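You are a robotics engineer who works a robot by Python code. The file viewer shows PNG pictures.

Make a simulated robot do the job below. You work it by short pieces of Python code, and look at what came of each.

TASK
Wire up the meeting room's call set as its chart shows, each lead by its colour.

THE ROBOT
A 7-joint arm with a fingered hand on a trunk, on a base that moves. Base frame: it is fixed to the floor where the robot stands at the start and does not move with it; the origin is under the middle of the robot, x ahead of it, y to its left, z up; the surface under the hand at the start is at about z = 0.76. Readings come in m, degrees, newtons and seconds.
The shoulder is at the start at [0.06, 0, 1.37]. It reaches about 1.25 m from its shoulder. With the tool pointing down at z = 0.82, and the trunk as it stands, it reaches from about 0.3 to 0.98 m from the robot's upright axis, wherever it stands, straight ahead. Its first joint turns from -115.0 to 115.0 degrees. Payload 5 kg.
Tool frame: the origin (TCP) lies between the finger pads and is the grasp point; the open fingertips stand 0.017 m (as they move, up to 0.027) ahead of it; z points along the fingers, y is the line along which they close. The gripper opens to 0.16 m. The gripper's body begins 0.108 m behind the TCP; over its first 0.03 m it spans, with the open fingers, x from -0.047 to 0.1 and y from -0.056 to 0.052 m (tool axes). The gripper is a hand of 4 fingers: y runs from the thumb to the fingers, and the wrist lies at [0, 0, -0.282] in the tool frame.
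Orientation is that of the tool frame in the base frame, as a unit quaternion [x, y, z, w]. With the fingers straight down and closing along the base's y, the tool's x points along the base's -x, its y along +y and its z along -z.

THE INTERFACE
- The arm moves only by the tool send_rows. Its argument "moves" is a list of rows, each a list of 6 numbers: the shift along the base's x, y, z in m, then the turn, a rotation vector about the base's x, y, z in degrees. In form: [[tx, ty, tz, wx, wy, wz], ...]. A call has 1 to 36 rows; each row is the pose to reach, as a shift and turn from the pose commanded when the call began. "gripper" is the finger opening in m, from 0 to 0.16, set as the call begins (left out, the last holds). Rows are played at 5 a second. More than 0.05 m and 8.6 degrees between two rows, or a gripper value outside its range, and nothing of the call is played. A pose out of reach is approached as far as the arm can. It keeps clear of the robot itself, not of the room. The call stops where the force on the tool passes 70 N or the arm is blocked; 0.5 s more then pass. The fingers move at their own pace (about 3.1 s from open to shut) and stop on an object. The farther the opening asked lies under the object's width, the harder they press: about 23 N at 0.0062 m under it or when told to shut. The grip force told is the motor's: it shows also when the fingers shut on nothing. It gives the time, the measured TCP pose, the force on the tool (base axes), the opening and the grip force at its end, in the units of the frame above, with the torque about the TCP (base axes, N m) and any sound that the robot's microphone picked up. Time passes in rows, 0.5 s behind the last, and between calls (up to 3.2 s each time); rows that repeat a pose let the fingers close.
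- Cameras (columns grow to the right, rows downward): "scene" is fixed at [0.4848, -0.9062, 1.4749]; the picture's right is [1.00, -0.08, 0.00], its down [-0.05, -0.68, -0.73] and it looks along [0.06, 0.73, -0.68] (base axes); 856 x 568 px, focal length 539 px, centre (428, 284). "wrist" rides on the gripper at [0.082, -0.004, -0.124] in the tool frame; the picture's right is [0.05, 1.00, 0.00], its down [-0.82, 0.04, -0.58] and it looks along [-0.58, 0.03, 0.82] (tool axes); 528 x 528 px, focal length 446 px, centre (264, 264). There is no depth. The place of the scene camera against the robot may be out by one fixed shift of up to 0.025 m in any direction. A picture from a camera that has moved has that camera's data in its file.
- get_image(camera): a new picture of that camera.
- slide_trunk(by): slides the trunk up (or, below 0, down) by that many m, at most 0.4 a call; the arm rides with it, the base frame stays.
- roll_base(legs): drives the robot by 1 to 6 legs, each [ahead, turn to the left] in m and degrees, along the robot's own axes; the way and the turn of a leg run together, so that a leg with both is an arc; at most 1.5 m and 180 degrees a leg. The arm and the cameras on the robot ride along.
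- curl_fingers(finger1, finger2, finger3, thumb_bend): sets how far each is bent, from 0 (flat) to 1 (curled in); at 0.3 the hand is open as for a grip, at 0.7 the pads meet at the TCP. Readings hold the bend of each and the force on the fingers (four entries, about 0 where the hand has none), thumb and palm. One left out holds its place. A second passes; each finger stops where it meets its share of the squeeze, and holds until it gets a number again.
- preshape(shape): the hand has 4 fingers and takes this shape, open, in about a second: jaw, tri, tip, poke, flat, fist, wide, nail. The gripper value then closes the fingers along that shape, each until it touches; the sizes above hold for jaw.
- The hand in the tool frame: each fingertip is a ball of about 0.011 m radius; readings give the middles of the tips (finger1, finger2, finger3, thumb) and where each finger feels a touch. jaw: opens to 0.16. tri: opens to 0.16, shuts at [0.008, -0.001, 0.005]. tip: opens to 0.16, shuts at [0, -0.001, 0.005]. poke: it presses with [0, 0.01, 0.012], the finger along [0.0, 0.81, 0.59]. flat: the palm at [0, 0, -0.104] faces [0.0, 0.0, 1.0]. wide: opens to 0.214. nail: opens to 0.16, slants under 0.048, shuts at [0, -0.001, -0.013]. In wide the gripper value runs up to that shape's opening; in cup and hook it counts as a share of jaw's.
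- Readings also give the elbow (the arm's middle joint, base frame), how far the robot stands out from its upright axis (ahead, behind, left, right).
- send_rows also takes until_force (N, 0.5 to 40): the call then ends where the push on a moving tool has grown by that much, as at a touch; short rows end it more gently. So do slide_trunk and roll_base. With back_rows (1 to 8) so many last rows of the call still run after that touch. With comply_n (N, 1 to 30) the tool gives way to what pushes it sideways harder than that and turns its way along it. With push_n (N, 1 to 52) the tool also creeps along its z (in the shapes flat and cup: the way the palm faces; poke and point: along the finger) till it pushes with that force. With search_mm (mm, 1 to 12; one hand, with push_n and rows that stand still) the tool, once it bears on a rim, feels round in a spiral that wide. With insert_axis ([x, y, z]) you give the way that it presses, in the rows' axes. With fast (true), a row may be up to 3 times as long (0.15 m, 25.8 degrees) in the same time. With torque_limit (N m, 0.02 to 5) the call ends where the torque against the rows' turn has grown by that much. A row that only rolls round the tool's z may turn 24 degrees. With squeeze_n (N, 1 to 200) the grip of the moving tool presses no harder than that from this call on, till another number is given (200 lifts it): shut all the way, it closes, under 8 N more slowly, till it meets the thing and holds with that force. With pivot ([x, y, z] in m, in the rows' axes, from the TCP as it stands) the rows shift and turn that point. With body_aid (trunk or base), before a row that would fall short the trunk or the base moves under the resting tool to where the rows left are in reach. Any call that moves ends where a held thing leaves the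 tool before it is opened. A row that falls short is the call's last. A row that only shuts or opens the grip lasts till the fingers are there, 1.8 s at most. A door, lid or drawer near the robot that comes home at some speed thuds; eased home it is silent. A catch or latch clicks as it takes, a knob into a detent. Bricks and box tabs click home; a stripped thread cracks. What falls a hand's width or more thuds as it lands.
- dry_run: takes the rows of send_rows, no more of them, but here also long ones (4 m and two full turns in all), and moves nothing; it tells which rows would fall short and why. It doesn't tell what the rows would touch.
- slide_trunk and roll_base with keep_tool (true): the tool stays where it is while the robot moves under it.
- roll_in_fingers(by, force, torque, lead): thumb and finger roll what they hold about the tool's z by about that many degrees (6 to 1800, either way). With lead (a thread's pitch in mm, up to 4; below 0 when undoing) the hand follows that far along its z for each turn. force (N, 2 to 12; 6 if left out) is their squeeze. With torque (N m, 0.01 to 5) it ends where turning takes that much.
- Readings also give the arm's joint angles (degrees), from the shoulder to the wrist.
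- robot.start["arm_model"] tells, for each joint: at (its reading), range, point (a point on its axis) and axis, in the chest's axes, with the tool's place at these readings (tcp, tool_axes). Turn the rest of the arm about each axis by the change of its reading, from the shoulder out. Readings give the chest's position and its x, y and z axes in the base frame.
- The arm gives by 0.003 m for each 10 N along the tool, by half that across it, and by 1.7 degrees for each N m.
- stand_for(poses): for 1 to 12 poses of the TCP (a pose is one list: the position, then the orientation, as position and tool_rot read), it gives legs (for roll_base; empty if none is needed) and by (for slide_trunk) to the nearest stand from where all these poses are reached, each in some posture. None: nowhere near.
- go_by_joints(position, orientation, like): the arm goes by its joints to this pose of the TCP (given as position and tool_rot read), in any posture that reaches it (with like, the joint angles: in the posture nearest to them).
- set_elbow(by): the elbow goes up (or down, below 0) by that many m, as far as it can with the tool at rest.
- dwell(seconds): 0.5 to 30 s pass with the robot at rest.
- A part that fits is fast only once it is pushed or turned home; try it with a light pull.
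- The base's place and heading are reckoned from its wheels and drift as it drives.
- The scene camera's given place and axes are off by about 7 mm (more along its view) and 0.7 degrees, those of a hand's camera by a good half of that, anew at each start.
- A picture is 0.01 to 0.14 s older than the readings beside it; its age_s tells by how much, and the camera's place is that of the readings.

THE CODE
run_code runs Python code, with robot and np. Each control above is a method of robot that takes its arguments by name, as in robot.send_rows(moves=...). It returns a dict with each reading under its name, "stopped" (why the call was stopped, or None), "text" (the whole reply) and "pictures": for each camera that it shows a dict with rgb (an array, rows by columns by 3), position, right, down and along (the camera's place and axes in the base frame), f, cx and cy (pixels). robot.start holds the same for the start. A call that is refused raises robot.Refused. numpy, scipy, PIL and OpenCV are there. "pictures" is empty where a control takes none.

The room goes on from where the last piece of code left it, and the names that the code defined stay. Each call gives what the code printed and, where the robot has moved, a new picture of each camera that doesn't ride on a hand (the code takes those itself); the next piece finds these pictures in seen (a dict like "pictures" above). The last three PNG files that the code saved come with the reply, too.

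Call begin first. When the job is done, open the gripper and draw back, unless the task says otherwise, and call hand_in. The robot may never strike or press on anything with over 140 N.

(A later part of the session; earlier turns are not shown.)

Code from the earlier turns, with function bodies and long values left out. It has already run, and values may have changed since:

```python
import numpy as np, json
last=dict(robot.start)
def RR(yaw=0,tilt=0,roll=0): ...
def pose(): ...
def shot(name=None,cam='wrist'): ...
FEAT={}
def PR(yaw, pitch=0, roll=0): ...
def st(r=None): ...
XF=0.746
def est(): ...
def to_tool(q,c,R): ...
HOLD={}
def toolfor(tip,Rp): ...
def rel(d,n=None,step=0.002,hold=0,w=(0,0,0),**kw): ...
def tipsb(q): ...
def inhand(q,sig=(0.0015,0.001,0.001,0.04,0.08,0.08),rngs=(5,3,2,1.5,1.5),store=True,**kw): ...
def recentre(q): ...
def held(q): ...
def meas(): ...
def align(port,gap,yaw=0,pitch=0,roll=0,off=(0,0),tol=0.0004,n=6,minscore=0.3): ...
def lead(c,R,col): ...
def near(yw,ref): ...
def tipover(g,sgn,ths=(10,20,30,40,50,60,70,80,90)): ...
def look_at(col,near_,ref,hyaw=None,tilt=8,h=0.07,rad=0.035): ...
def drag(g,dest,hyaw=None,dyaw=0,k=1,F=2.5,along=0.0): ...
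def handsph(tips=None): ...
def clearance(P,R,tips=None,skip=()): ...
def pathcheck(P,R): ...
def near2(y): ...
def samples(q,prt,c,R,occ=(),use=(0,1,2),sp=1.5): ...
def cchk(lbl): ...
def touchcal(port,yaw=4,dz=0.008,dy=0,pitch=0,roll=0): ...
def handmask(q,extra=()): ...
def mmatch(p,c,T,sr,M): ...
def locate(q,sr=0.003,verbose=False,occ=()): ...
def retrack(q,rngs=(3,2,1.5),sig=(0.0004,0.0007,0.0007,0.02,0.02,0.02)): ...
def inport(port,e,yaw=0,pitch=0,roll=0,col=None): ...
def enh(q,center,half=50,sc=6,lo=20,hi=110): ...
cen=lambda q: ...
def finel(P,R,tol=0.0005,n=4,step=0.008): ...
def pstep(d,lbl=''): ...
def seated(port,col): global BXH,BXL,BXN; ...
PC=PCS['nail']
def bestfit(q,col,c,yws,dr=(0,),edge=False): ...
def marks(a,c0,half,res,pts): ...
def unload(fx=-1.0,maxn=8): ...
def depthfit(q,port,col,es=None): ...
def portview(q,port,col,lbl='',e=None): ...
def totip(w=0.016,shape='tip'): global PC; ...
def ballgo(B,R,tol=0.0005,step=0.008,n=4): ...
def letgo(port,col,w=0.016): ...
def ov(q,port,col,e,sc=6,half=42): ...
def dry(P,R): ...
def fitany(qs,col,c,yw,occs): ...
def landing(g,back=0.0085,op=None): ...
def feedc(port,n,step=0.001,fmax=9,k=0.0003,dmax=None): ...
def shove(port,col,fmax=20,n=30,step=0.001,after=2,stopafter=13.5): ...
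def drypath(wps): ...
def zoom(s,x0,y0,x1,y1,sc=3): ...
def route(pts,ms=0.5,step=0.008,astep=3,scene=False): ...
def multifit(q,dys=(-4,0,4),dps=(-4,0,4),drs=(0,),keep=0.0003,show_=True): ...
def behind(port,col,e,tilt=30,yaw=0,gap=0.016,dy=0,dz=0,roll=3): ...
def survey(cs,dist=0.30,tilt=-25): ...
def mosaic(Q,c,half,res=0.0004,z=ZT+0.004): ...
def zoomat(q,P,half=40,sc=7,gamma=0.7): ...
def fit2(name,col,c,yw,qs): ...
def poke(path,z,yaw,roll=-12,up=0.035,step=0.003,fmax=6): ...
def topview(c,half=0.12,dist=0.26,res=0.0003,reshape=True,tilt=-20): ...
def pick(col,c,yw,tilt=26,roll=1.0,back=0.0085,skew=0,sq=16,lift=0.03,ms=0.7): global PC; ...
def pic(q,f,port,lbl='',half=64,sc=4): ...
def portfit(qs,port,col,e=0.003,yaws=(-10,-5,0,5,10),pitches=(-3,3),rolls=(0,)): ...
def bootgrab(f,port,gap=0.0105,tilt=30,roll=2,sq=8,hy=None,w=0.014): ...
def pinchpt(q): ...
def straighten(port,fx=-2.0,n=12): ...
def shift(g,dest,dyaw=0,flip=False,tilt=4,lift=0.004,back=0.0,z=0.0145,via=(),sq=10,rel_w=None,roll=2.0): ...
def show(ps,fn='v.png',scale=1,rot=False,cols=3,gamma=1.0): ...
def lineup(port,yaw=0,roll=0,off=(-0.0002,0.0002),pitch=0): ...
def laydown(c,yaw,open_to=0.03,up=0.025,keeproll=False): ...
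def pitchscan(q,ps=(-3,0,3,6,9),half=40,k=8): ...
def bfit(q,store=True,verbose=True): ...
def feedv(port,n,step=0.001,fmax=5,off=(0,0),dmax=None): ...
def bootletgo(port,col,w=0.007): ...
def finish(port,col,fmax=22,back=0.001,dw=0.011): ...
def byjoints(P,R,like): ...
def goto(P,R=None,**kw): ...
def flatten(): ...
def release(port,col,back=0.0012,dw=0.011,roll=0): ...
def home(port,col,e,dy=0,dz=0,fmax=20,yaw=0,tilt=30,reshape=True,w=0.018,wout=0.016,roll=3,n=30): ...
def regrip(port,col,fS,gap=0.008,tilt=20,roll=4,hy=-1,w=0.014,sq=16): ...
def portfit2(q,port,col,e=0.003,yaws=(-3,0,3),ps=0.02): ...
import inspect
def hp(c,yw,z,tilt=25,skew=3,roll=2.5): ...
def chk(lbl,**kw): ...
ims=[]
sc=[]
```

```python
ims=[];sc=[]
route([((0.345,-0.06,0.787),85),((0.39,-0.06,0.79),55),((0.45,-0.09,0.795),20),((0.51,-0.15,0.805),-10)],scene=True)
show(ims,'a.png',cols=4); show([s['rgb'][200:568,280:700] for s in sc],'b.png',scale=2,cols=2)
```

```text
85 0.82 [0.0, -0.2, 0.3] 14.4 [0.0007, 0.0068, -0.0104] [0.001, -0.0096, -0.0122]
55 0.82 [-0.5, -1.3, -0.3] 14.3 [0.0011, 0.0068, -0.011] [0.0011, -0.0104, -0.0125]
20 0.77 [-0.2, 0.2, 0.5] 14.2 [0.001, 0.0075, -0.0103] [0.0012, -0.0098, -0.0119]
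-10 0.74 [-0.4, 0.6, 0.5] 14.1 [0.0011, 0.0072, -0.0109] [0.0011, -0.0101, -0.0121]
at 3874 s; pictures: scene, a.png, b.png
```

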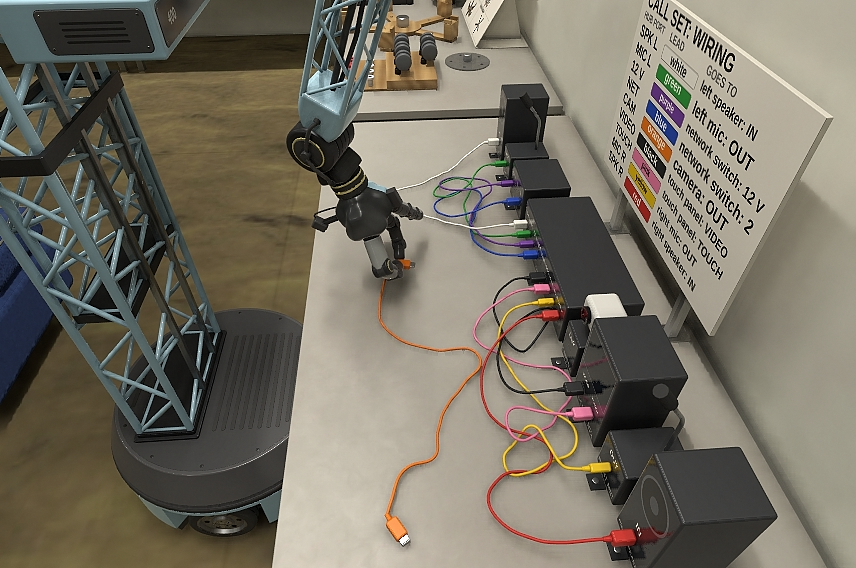

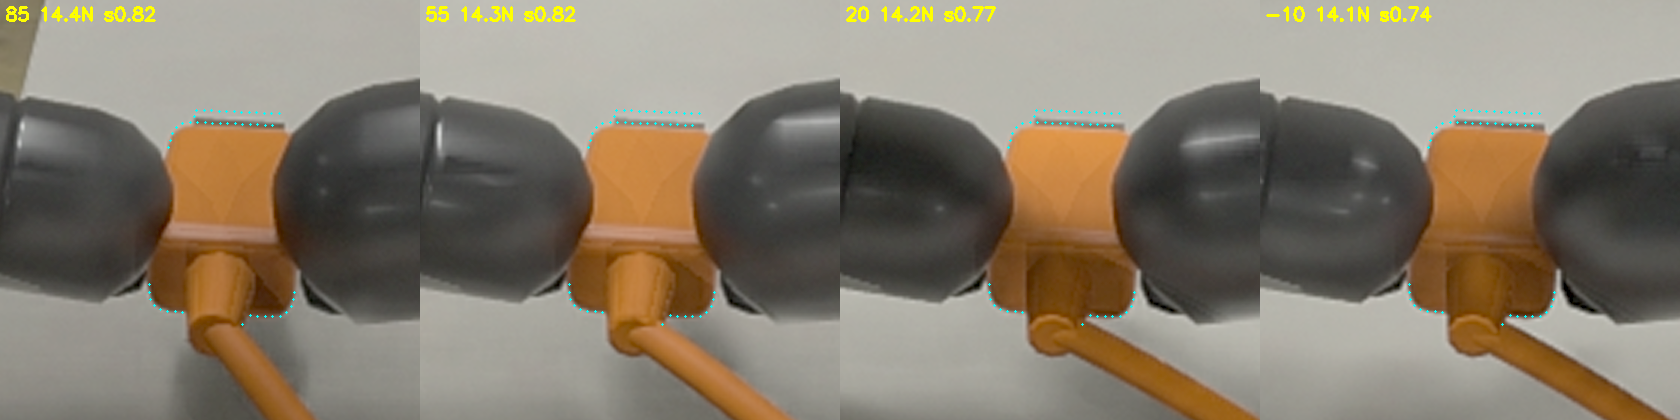

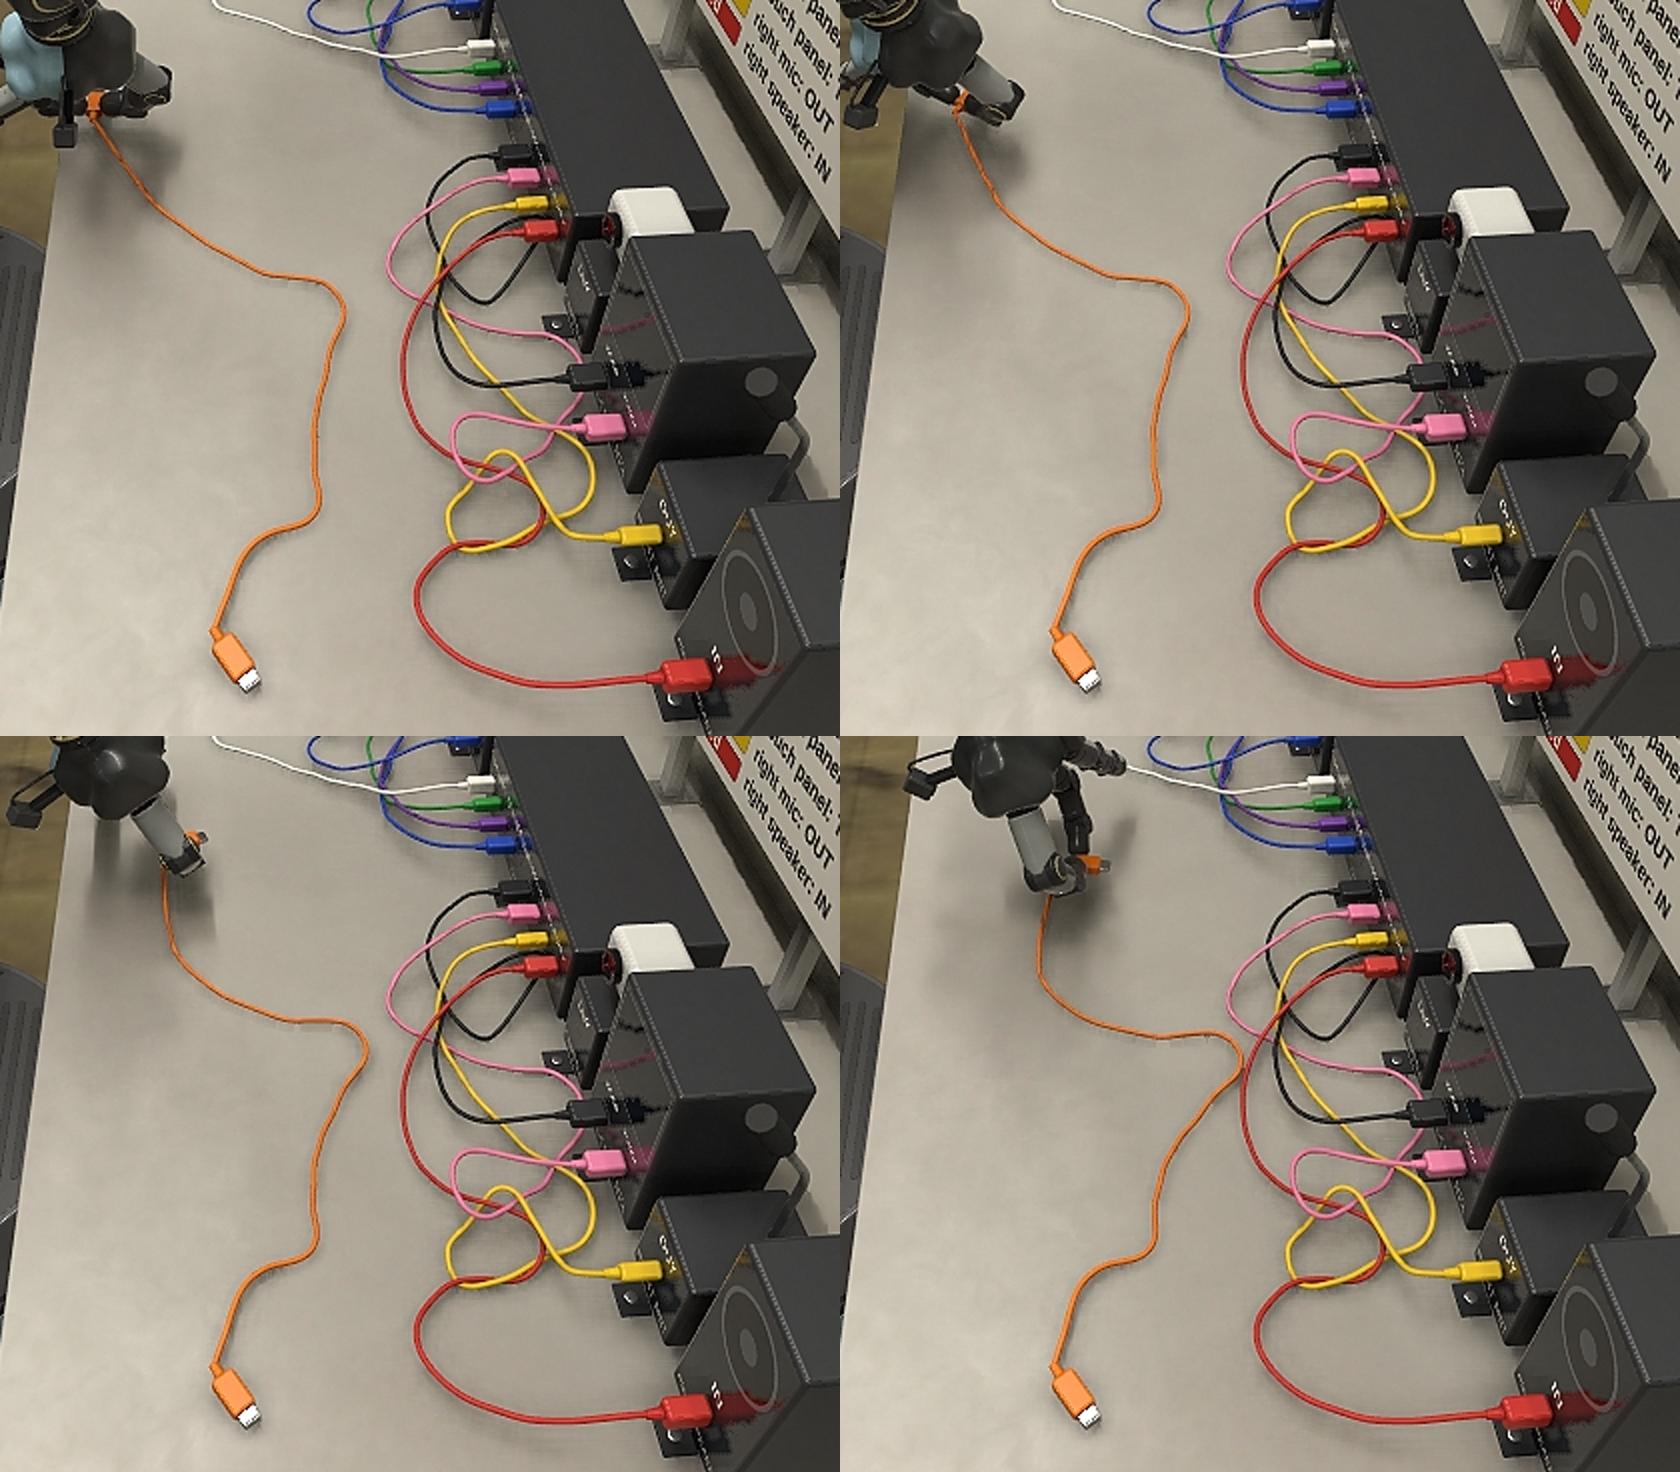

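```python
ims=[];sc=[]
route([((0.56,-0.19,0.855),-8),((0.64,-0.27,0.86),-3),((0.705,-0.35,0.85),2),((0.722,-0.364,0.815),4)],scene=True)
q=locate(est(),verbose=True); f=multifit(q,dps=(-6,-3,0,3))
show(ims,'a.png',cols=4); show([s['rgb'][200:568,280:700] for s in sc],'b.png',scale=2,cols=2)
```

```text
-8 0.73 [-0.1, 0.4, 0.0] 14.0 [0.0011, 0.0067, -0.0112] [0.0007, -0.0094, -0.0118]
-3 0.59 [0.5, 0.2, 0.5] 14.0 [0.0012, 0.007, -0.0114] [0.0012, -0.0102, -0.0123]
inhand tip [ 0.6376 -0.2699  0.8581] ypr [-2.9 -0.9  0.6] rel hand [ -1.2 -25.1  -0.4] balls in plug [[-8.3, 16.0, 5.8], [-8.5, -16.8, 9.3]] rms 0.27 57
-3 re 0.83 [0.5, 0.2, 0.5] 14.0 [0.0012, 0.007, -0.0114] [0.0012, -0.0102, -0.0123]
2 0.91 [0.3, -1.1, 0.2] 14.0 [0.0012, 0.0069, -0.0109] [0.0008, -0.0098, -0.011]
4 0.89 [0.6, 0.0, -0.8] 13.8 [0.001, 0.0067, -0.0116] [0.0017, -0.0098, -0.0111]
locate [('l_CAM', 0.95)] d [-0.  0. -0.] [-0.  0.  0.] res 0.0
   0.937 0.24 [ 0.6996 -0.3655  0.8153] [3.7 0.7 0.8]
   0.934 0.24 [ 0.6996 -0.3655  0.8153] [3.9 0.8 0.9]
   0.934 0.25 [ 0.6995 -0.3656  0.8154] [3.5 0.6 0.7]
   0.932 0.24 [ 0.6995 -0.3655  0.8154] [3.7 0.6 0.7]
tip [ 0.7222 -0.3641  0.8156] rel hand [ -1.6 -24.2   0.1] balls [[-8.3, 16.1, 5.9], [-8.2, -16.7, 9.7]]
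at 3886 s; pictures: scene, a.png, b.png
```

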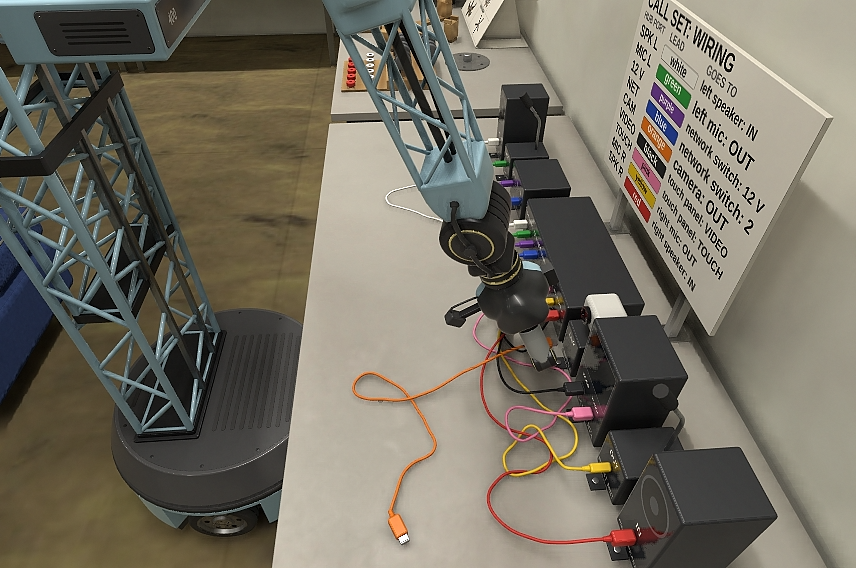

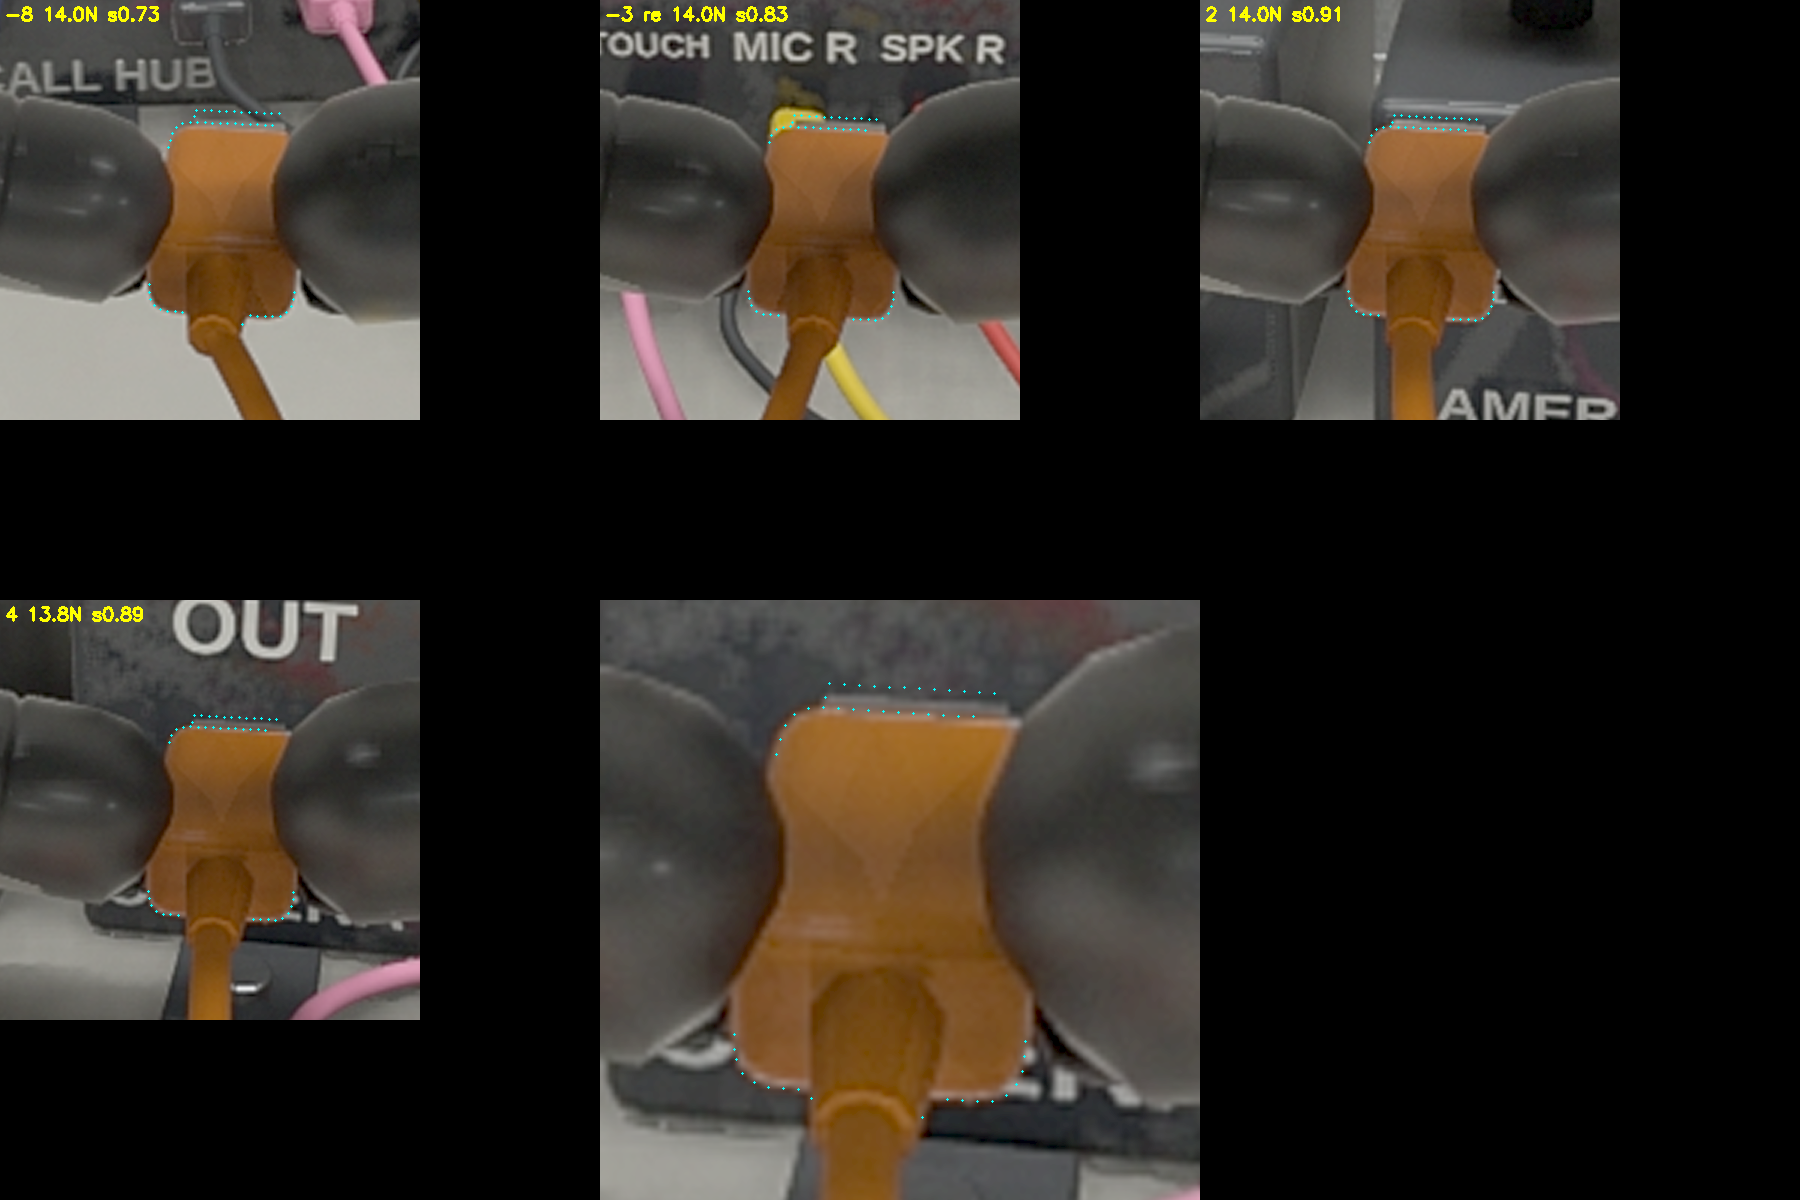

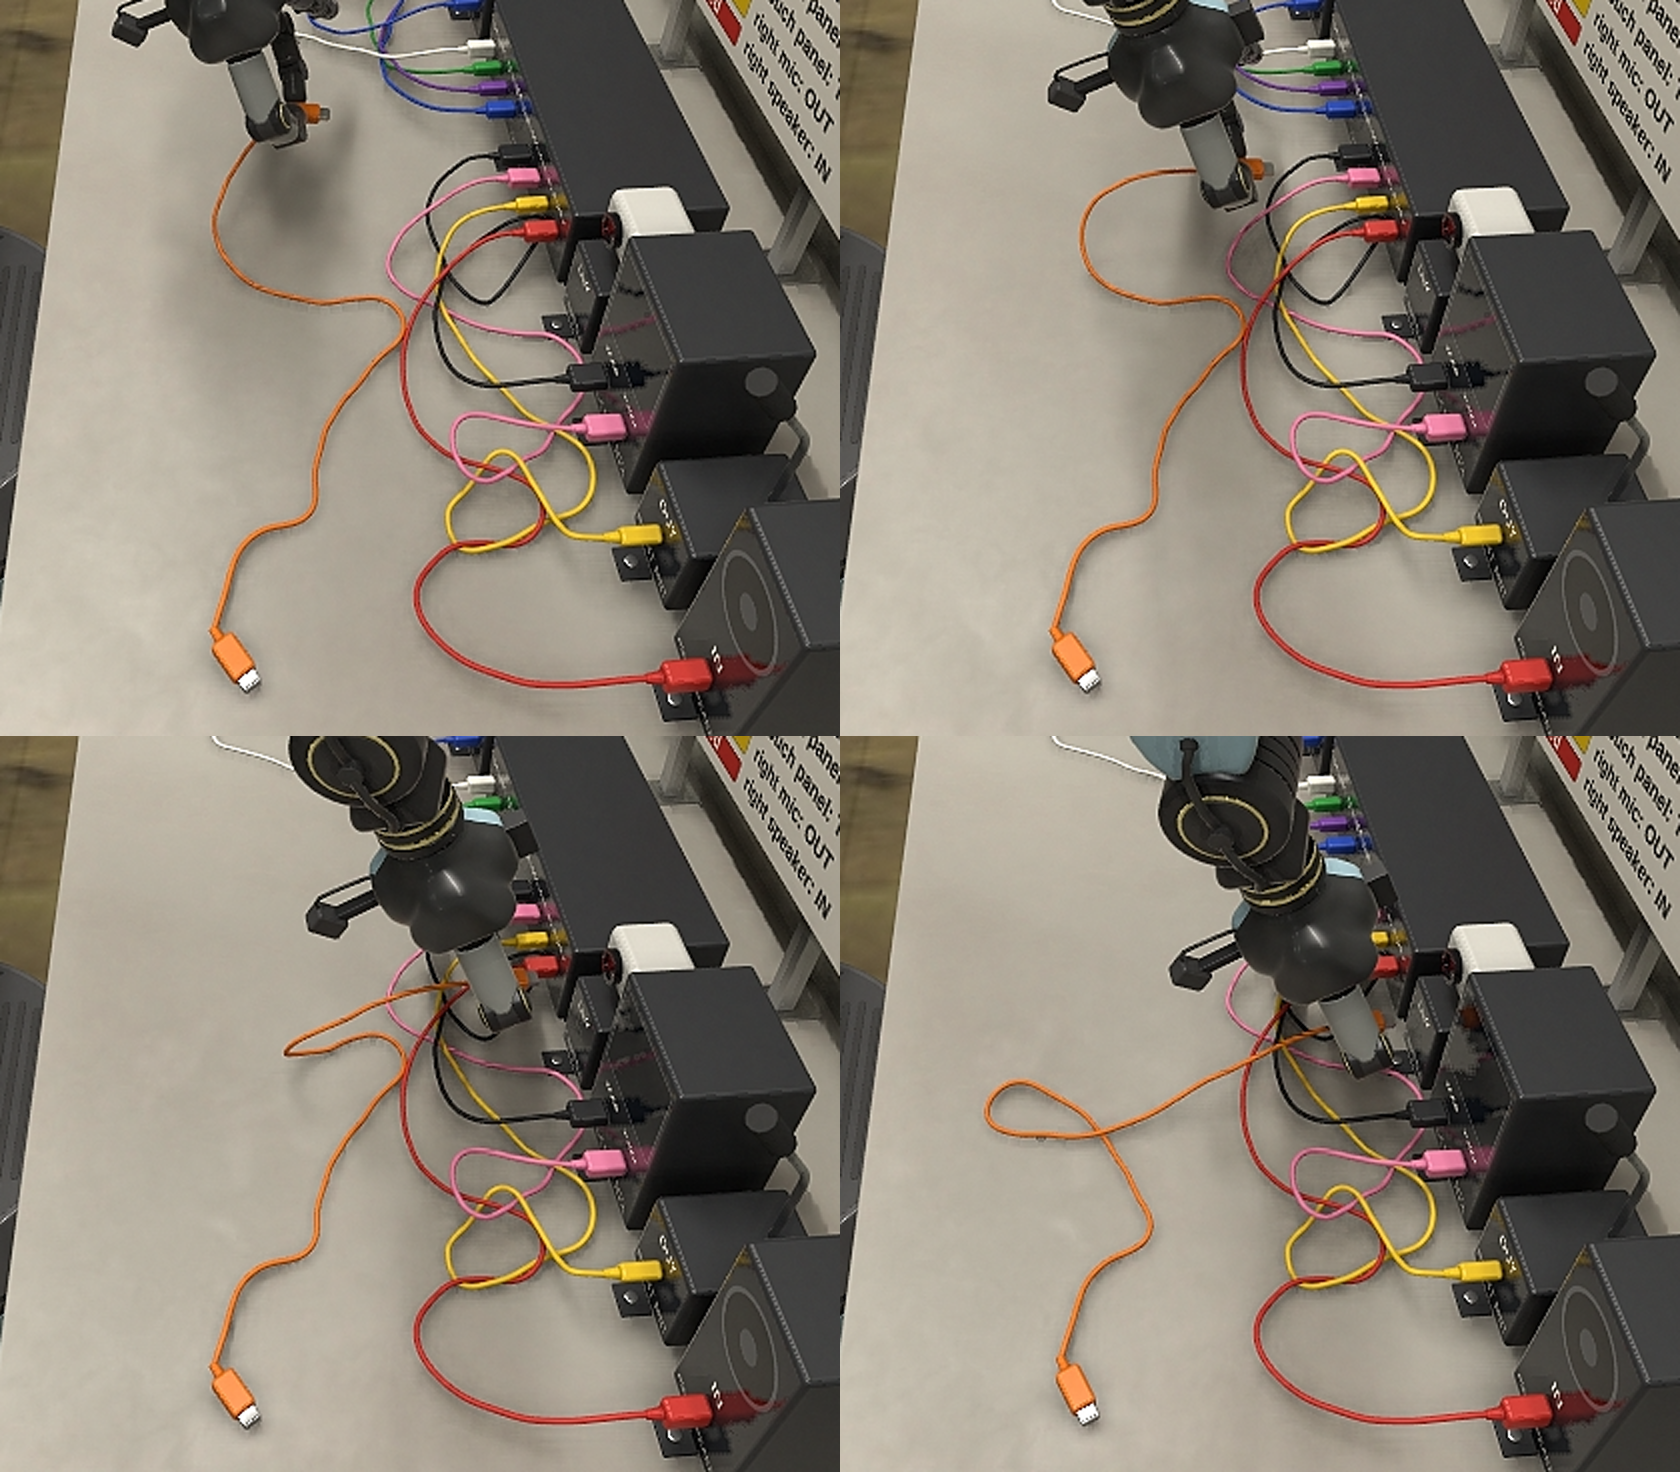

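```python
ims=[];sc=[]
X=FEAT['CAM']['X']
ok=touchcal('CAM',yaw=4,dz=0.007); print(ok)
multifit(locate(est()),keep=0.0001,show_=False)
lineup('CAM',yaw=1.5,off=(-0.0002,0.0006))
P,R=toolfor(X+[0.004,0,0.0006],PR(1.5,0,0)); print(clearance(P,R))
show(ims,'a.png')
```

```text
align 1 [-0.5 -0.9  0.3] [ 0.   0.1 -0.2] score 0.95
 align 1 [ 0.7  0.3 -1.1] [ 0.1  0.1 -0.2] score 0.95
touch at -2.1 [-1.41, -0.18, -0.06] [-0.02, -0.02, 0.02] [0.1, 14.1, 0.0, 0.0, 13.2, 0.0] score 0.95 f3x 0.7370281917402794
shift along ray mm [ 2.2  0.3 -1.2]
True
   0.936 0.22 [ 0.7215 -0.3666  0.8053] [ 4.3  1.3 -0.4]
   0.935 0.22 [ 0.7215 -0.3666  0.8053] [ 4.4  1.2 -0.3]
   0.933 0.23 [ 0.7216 -0.3666  0.8053] [ 4.4  1.3 -0.3]
   0.931 0.23 [ 0.7216 -0.3666  0.8053] [ 4.2  1.4 -0.4]
tip [ 0.7441 -0.365   0.8058] rel hand [ -1.6 -23.1  -0.2] balls [[-10.3, 16.0, 7.6], [-10.1, -16.8, 11.2]]
 align 1 [ 0.7 -0.5 -0.5] [ 0.1  0.2 -0.3] score 0.93
   0.93 0.24 [ 0.7148 -0.3649  0.8012] [1.8 0.3 0.1]
   0.929 0.24 [ 0.7148 -0.3648  0.8012] [2.  0.3 0.2]
   0.929 0.24 [ 0.7148 -0.3649  0.8012] [1.7 0.4 0.1]
   0.927 0.24 [ 0.7148 -0.3649  0.8012] [1.9 0.5 0.3]
tip [ 0.7374 -0.3642  0.8013] rel hand [ -1.6 -22.9   0.1] balls [[-10.2, 16.0, 7.5], [-10.1, -16.8, 11.4]]
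 align 5 [-0.2  0.9 -0.1] [-0.2  0.2 -0. ] score 0.93
al depth -1.8 dy -1.1 dz 0.7 ypr [1.5 0.3 0.2] score 0.93 f3x 0.7421 F [-0.36, -0.09, -0.24] ff [0.0, 13.8, 0.1, 0.0, 13.2, 0.1]  
(-0.002, 'f3', 'HUB')
at 3901 s; pictures: scene, a.png
```

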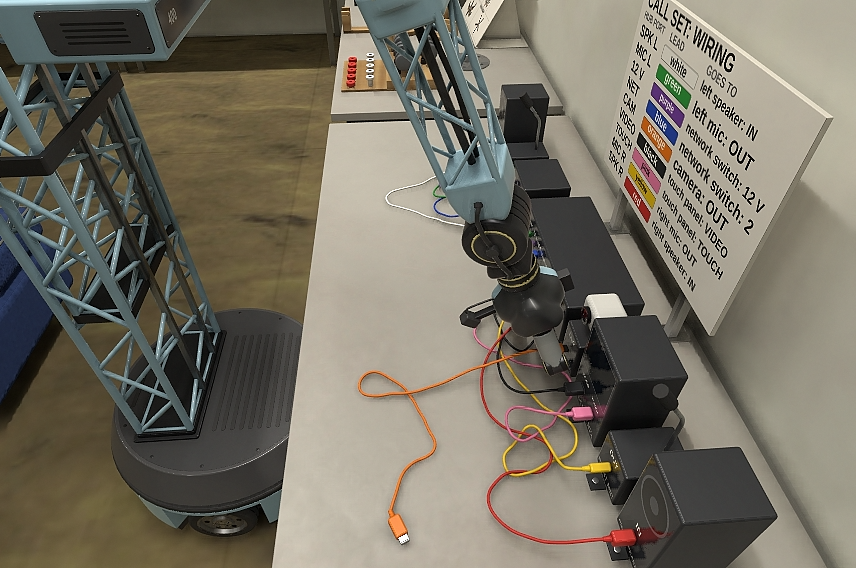

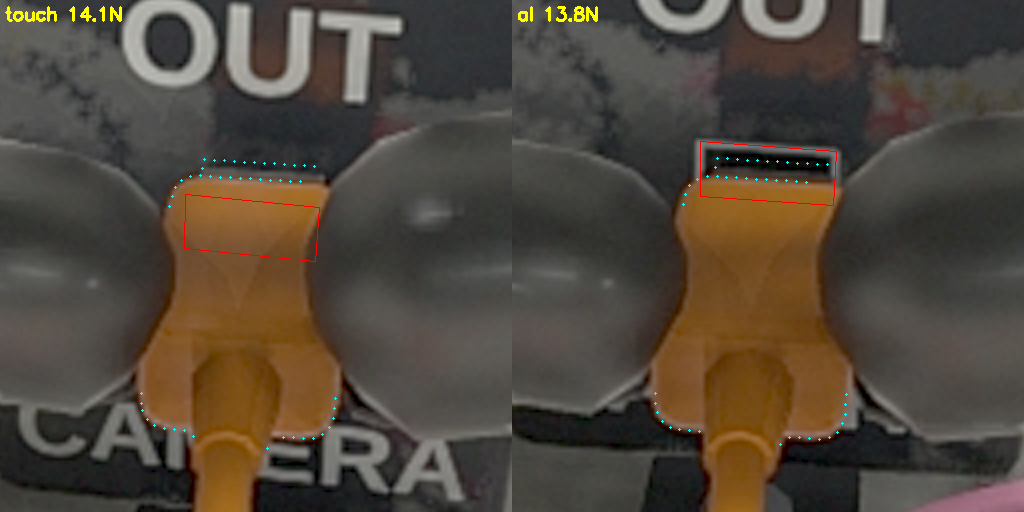

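```python
ims=[];sc=[]
rel([-0.003,0,0],n=1,hold=1)
align('CAM',0.004,yaw=4,off=(0,0.007),n=3,tol=0.001)
for i in range(12):
    r=rel([0.0008,0,0],n=1,hold=4); q,f=meas(); e=(lead(f['c'],f['R'],'org')-XF)*1000
    print(round(e,1),r['mean force'],r['moment'],r['finger forces'][1:5],round(f['score'],2))
    if r['mean force'][0]<-2.6: break
pic(q,f,'CAM','touch')
rel([-0.004,0,0],step=0.002,hold=2)
show(ims,'a.png')
```

```text
align 2 [-1.7  0.3  0.4] [ 0.1 -0.1 -0.1] score 0.93
-2.0 [-0.08, -0.03, 0.17] [0.01, -0.02, 0.03] [13.9, 0.1, 0.0, 13.2] 0.93
-1.9 [-0.05, 0.19, 0.02] [0.01, 0.0, 0.0] [13.8, 0.0, 0.0, 13.2] 0.93
-0.7 [0.08, -0.09, -0.17] [-0.02, 0.0, -0.02] [13.8, 0.0, 0.0, 13.3] 0.93
0.9 [-0.9, -0.21, 0.05] [-0.01, -0.01, 0.02] [13.9, 0.1, 0.1, 13.1] 0.93
1.0 [-2.61, 0.0, 0.44] [0.02, -0.01, 0.02] [14.3, 0.1, 0.0, 13.4] 0.91
at 3910 s; pictures: scene, a.png
```

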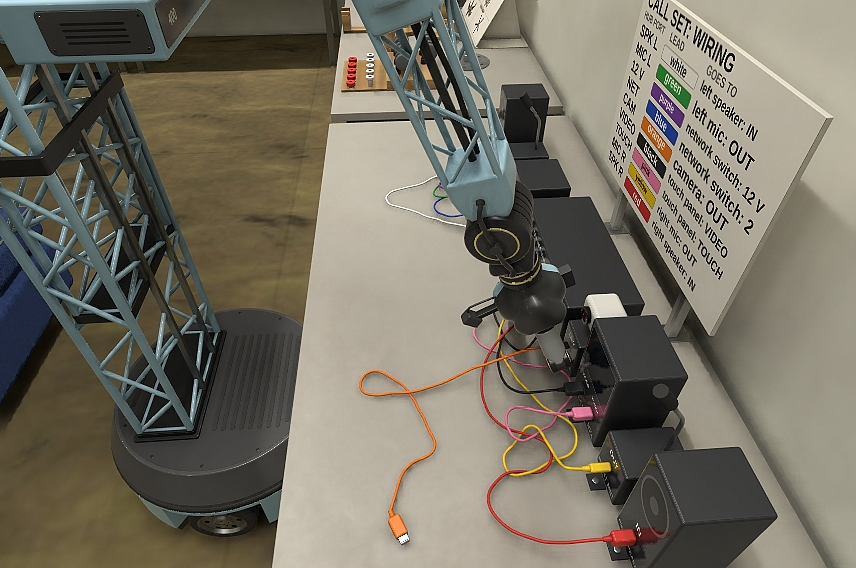

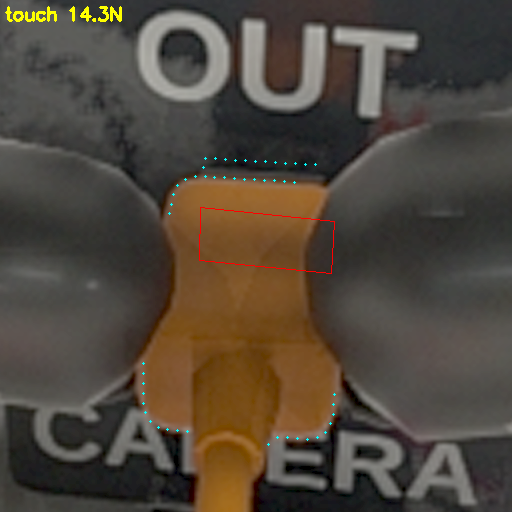

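```python
ims=[];sc=[]
q,f=meas(); d=f['tip']-q['position']; d/=d[0]; HOLD['c']=HOLD['c']+q['Rt'].T@(d*-0.0005)
out=pitchscan(q,ps=(-6,-3,0),half=44,k=7)
show(ims,'a.png')
```

```text
-6 0.852 0.33 tip [ 0.7368 -0.3651  0.8095] [ 3.1 -6.1  0.1] balls [[-2.8, 16.4, 2.5], [-2.7, -16.3, 5.8]]
-3 0.938 0.24 tip [ 0.7409 -0.3643  0.8079] [ 3.9 -3.1 -0.1] balls [[-6.6, 16.2, 5.3], [-6.8, -16.6, 8.5]]
0 0.933 0.23 tip [ 0.7446 -0.3637  0.8065] [ 4.2 -0.1 -0.5] balls [[-9.9, 15.9, 8.3], [-10.1, -16.9, 11.3]]
at 3910 s; pictures: a.png
```

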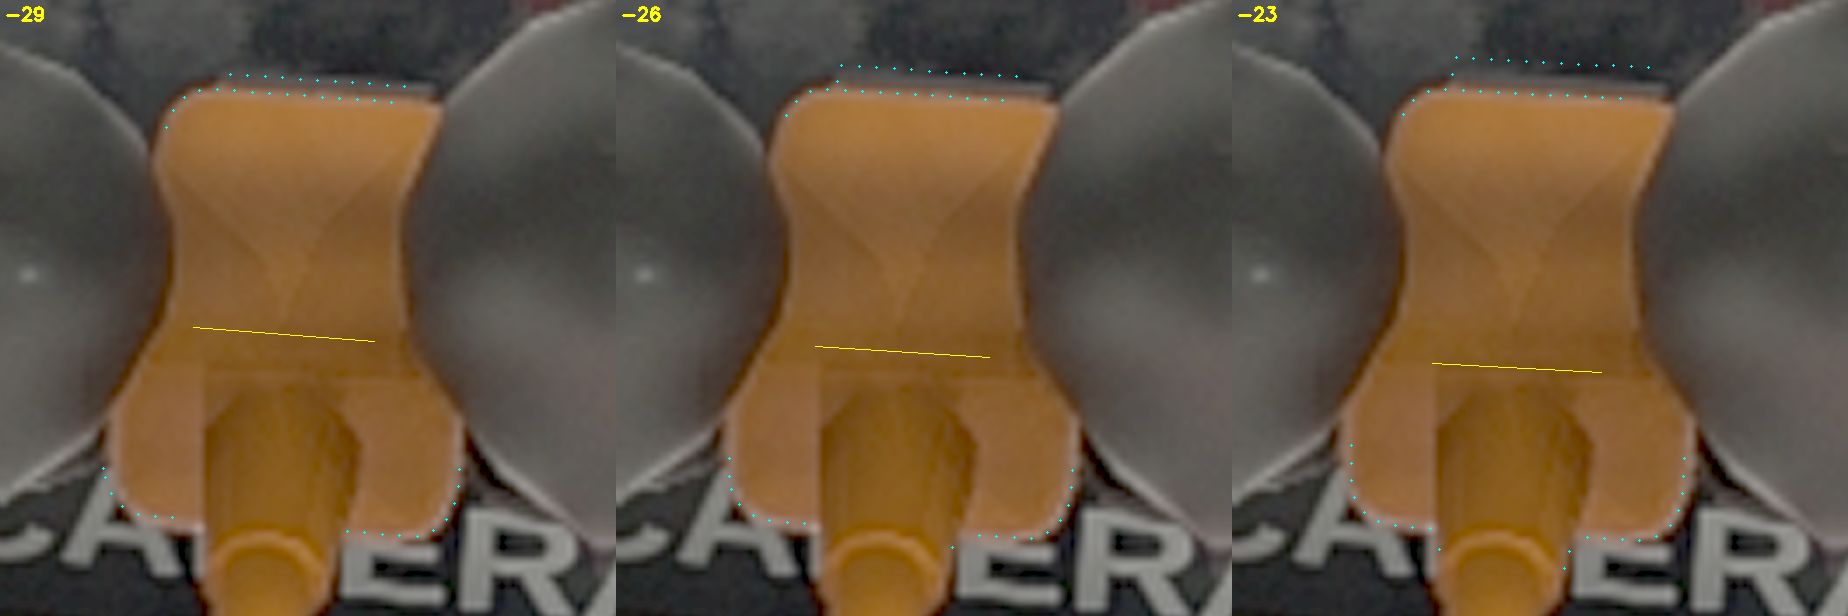

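```python
ims=[];sc=[]
print('current held tip',f['tip'])
g=out[1]; xt=f['tip'][0]-0.0005
d=g['tip']-q['position']; d/=d[0]; HOLD['c'],HOLD['R']=to_tool(q,g['c']+d*(xt-g['tip'][0]),g['R'])
q,f=align('CAM',0.005,yaw=2.5,pitch=0,off=(0,0.0007),n=3,tol=0.001)
q,f=align('CAM',0.002,yaw=2.5,pitch=0,off=(0,0.0007),n=6,tol=0.0004); pic(q,f,'CAM','al')
P,R=toolfor(X+[0.0045,0,0.0006],PR(2.5,0,0)); print(clearance(P,R))
q,f=feedv('CAM',8,fmax=4,off=(0,0.0007))
show(ims,'a.png')
```

```text
current held tip [ 0.7445 -0.3637  0.8066]
 align 2 [ 0.7 -0.  -0.3] [ 0.  -0.1 -0.1] score 0.76
 align 4 [ 0.3 -0.3  0.2] [-0.1 -0.  -0.1] score 0.76
(0.0008, 'f3', 'HUB')
depth -1.1 dy 0.1 dz 0.2 [-0.44, -0.22, 0.45] [13.8, 0.0, 0.0, 13.2] score 0.76  
depth -0.2 dy -0.0 dz 1.2 [-0.63, 0.15, -0.13] [13.8, 0.1, 0.0, 13.2] score 0.77  
depth 0.5 dy -0.2 dz 0.6 [-0.4, 0.34, -0.12] [13.7, 0.1, 0.1, 13.1] score 0.63  
depth 0.9 dy 0.3 dz 0.6 [-1.42, -0.77, 0.28] [13.7, 0.0, 0.0, 13.6] score 0.62  
depth 1.3 dy 0.3 dz 0.6 [-2.48, -0.11, 0.19] [13.9, 0.1, 0.0, 13.3] score 0.64  
depth 2.2 dy 0.1 dz 0.3 [-3.15, 0.06, -0.04] [14.0, 0.0, 0.0, 13.2] score 0.67  
depth 2.6 dy 0.0 dz 0.2 [-4.2, 0.06, 0.38] [14.3, 0.0, 0.0, 13.4] score 0.69
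at 3922 s; pictures: scene, a.png
```

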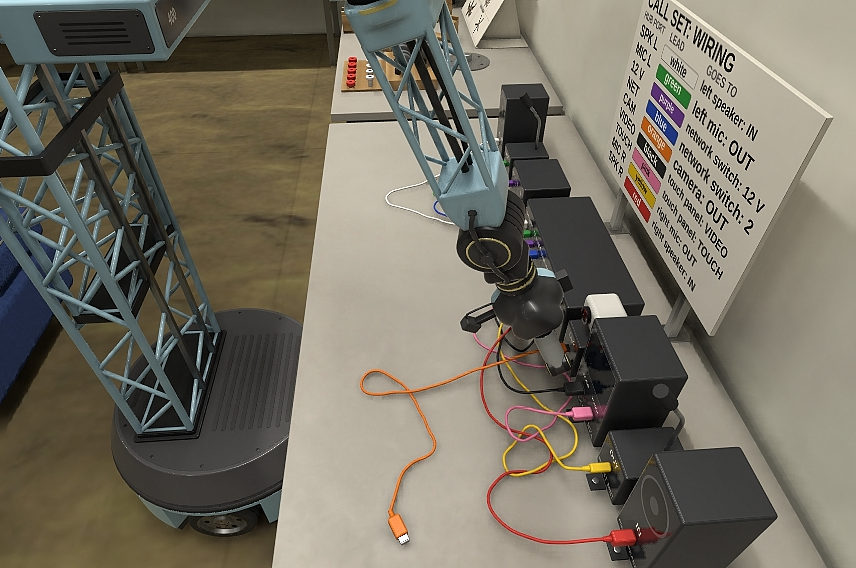

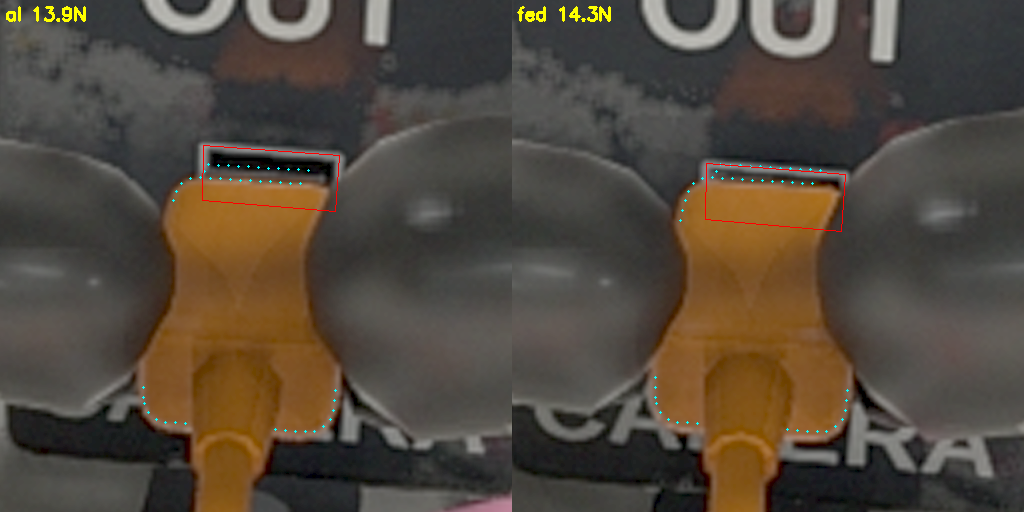

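```python
ims=[];sc=[]
q,f=feedv('CAM',4,step=0.0009,fmax=6.5,off=(0,0.0007))
f=portfit([q],'CAM','org',e=0.004,yaws=(0,3),pitches=(-2,2))
print('f3x',tipsb(q)[2][0]+0.011)
show(ims,'a.png')
```

```text
depth 2.8 dy 0.0 dz 0.9 [-4.35, -0.29, 0.55] [14.2, 0.0, 0.1, 13.4] score 0.48  
depth 3.3 dy -0.2 dz 0.7 [-6.61, 0.34, 1.0] [14.9, 0.0, 0.0, 13.6] score 0.50  
portfit depth 3.5 ypr [ 3.1  1.8 -1.5] boot end [-42.4  -2.3  -1.1] score 0.92
f3x 0.7438419704570071
at 3923 s; pictures: scene, a.png
```

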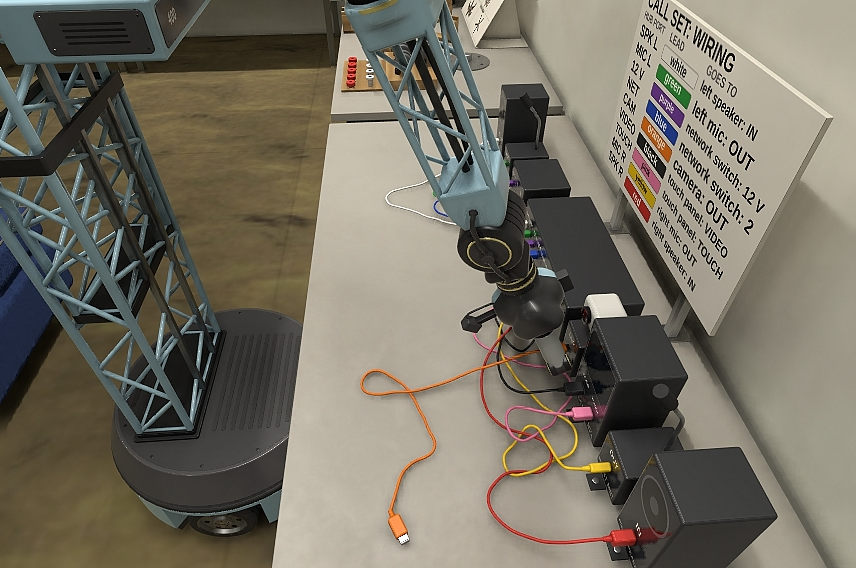

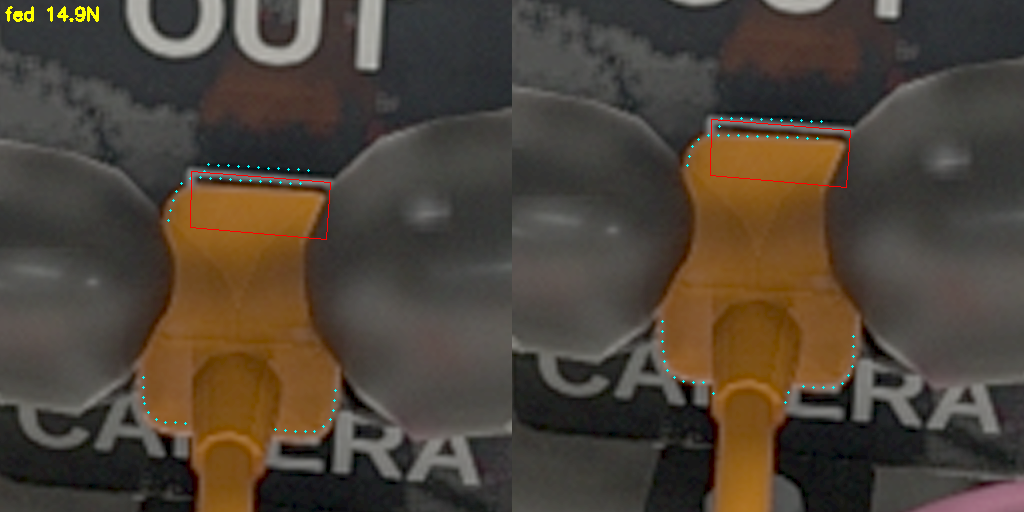

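```python
ims=[];sc=[]
r=rel([0.0007,0,0],n=1,hold=3); print(r['mean force'],r.get('heard'))
e,s=release('CAM','org',back=0.0012,dw=0.011)
q=locate(est()); fS=portfit([q],'CAM','org',e=0.003,yaws=(0,3,6),pitches=(-2,2,6))
show(ims,'a.png')
```

```text
[-6.18, 0.38, 0.68] None
opened [-1.61, -0.2, 0.43] [0.0, 0.1, 1.4, 0.1, 0.0, 0.0]
released depth 3.5 score 0.28
portfit depth 1.6 ypr [ 5.3 -0.5 -0.2] boot end [-44.2  -4.2   1.5] score 0.88
at 3930 s; pictures: scene, a.png
```

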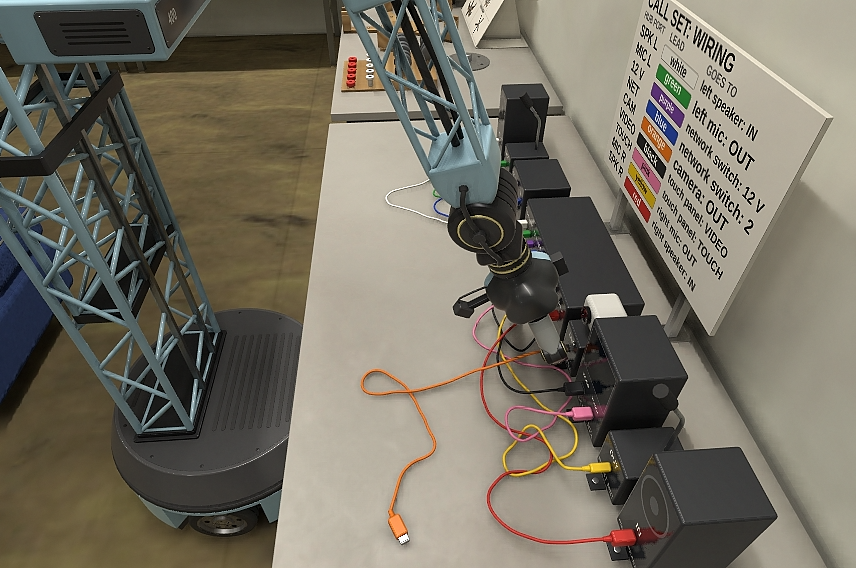

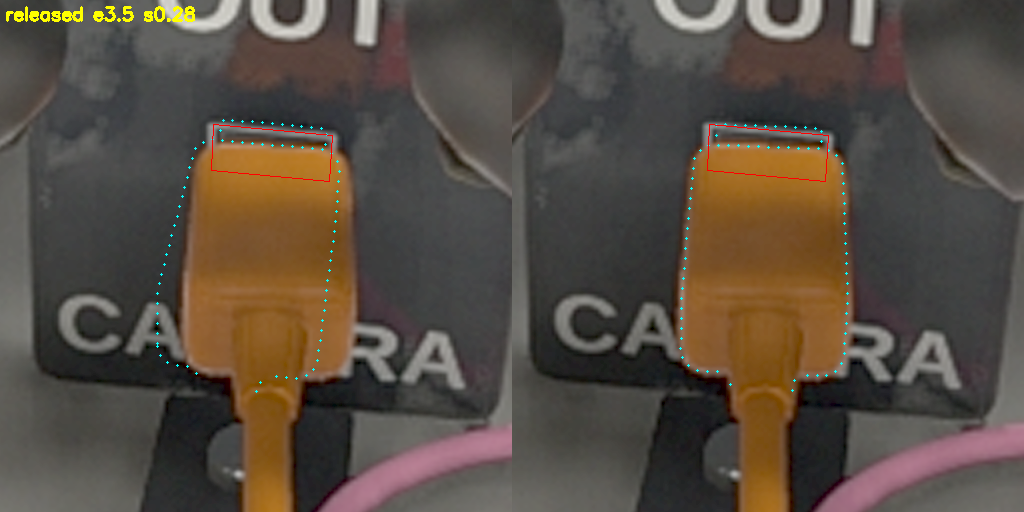

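```python
ims=[];sc=[]
p,_=pose(); goto(np.array([min(p[0],0.675),p[1],max(p[2],0.85)]),step=0.012); totip(0.014); flatten()
R=RR(2,25,4)
goto(fS['rear']+[-0.016,0,0.026]-R@PC,R,step=0.008,hold=3)
q=locate(est()); f=portfit([q],'CAM','org',e=0.003,yaws=(2,5,8),pitches=(-2,2,6)); f2=portfit2(q,'CAM','org',yaws=(2,5,8))
s=shot(cam='scene'); show([s['rgb'][315:385,510:600]],'b.png',scale=8)
show(ims,'a.png')
```

```text
bend [0.0, 0.67, 0.01, 0.66]
portfit depth 3.1 ypr [ 5.5  0.2 -0.6] boot end [-42.7  -4.1   0.2] score 0.94
fit2 depth 3.2 [ 5.6  0.  -0. ] score 0.93 balls [[-16.8, 17.7, 26.9], [-19.3, -18.5, 26.2]]
at 3940 s; pictures: scene, b.png, a.png
```

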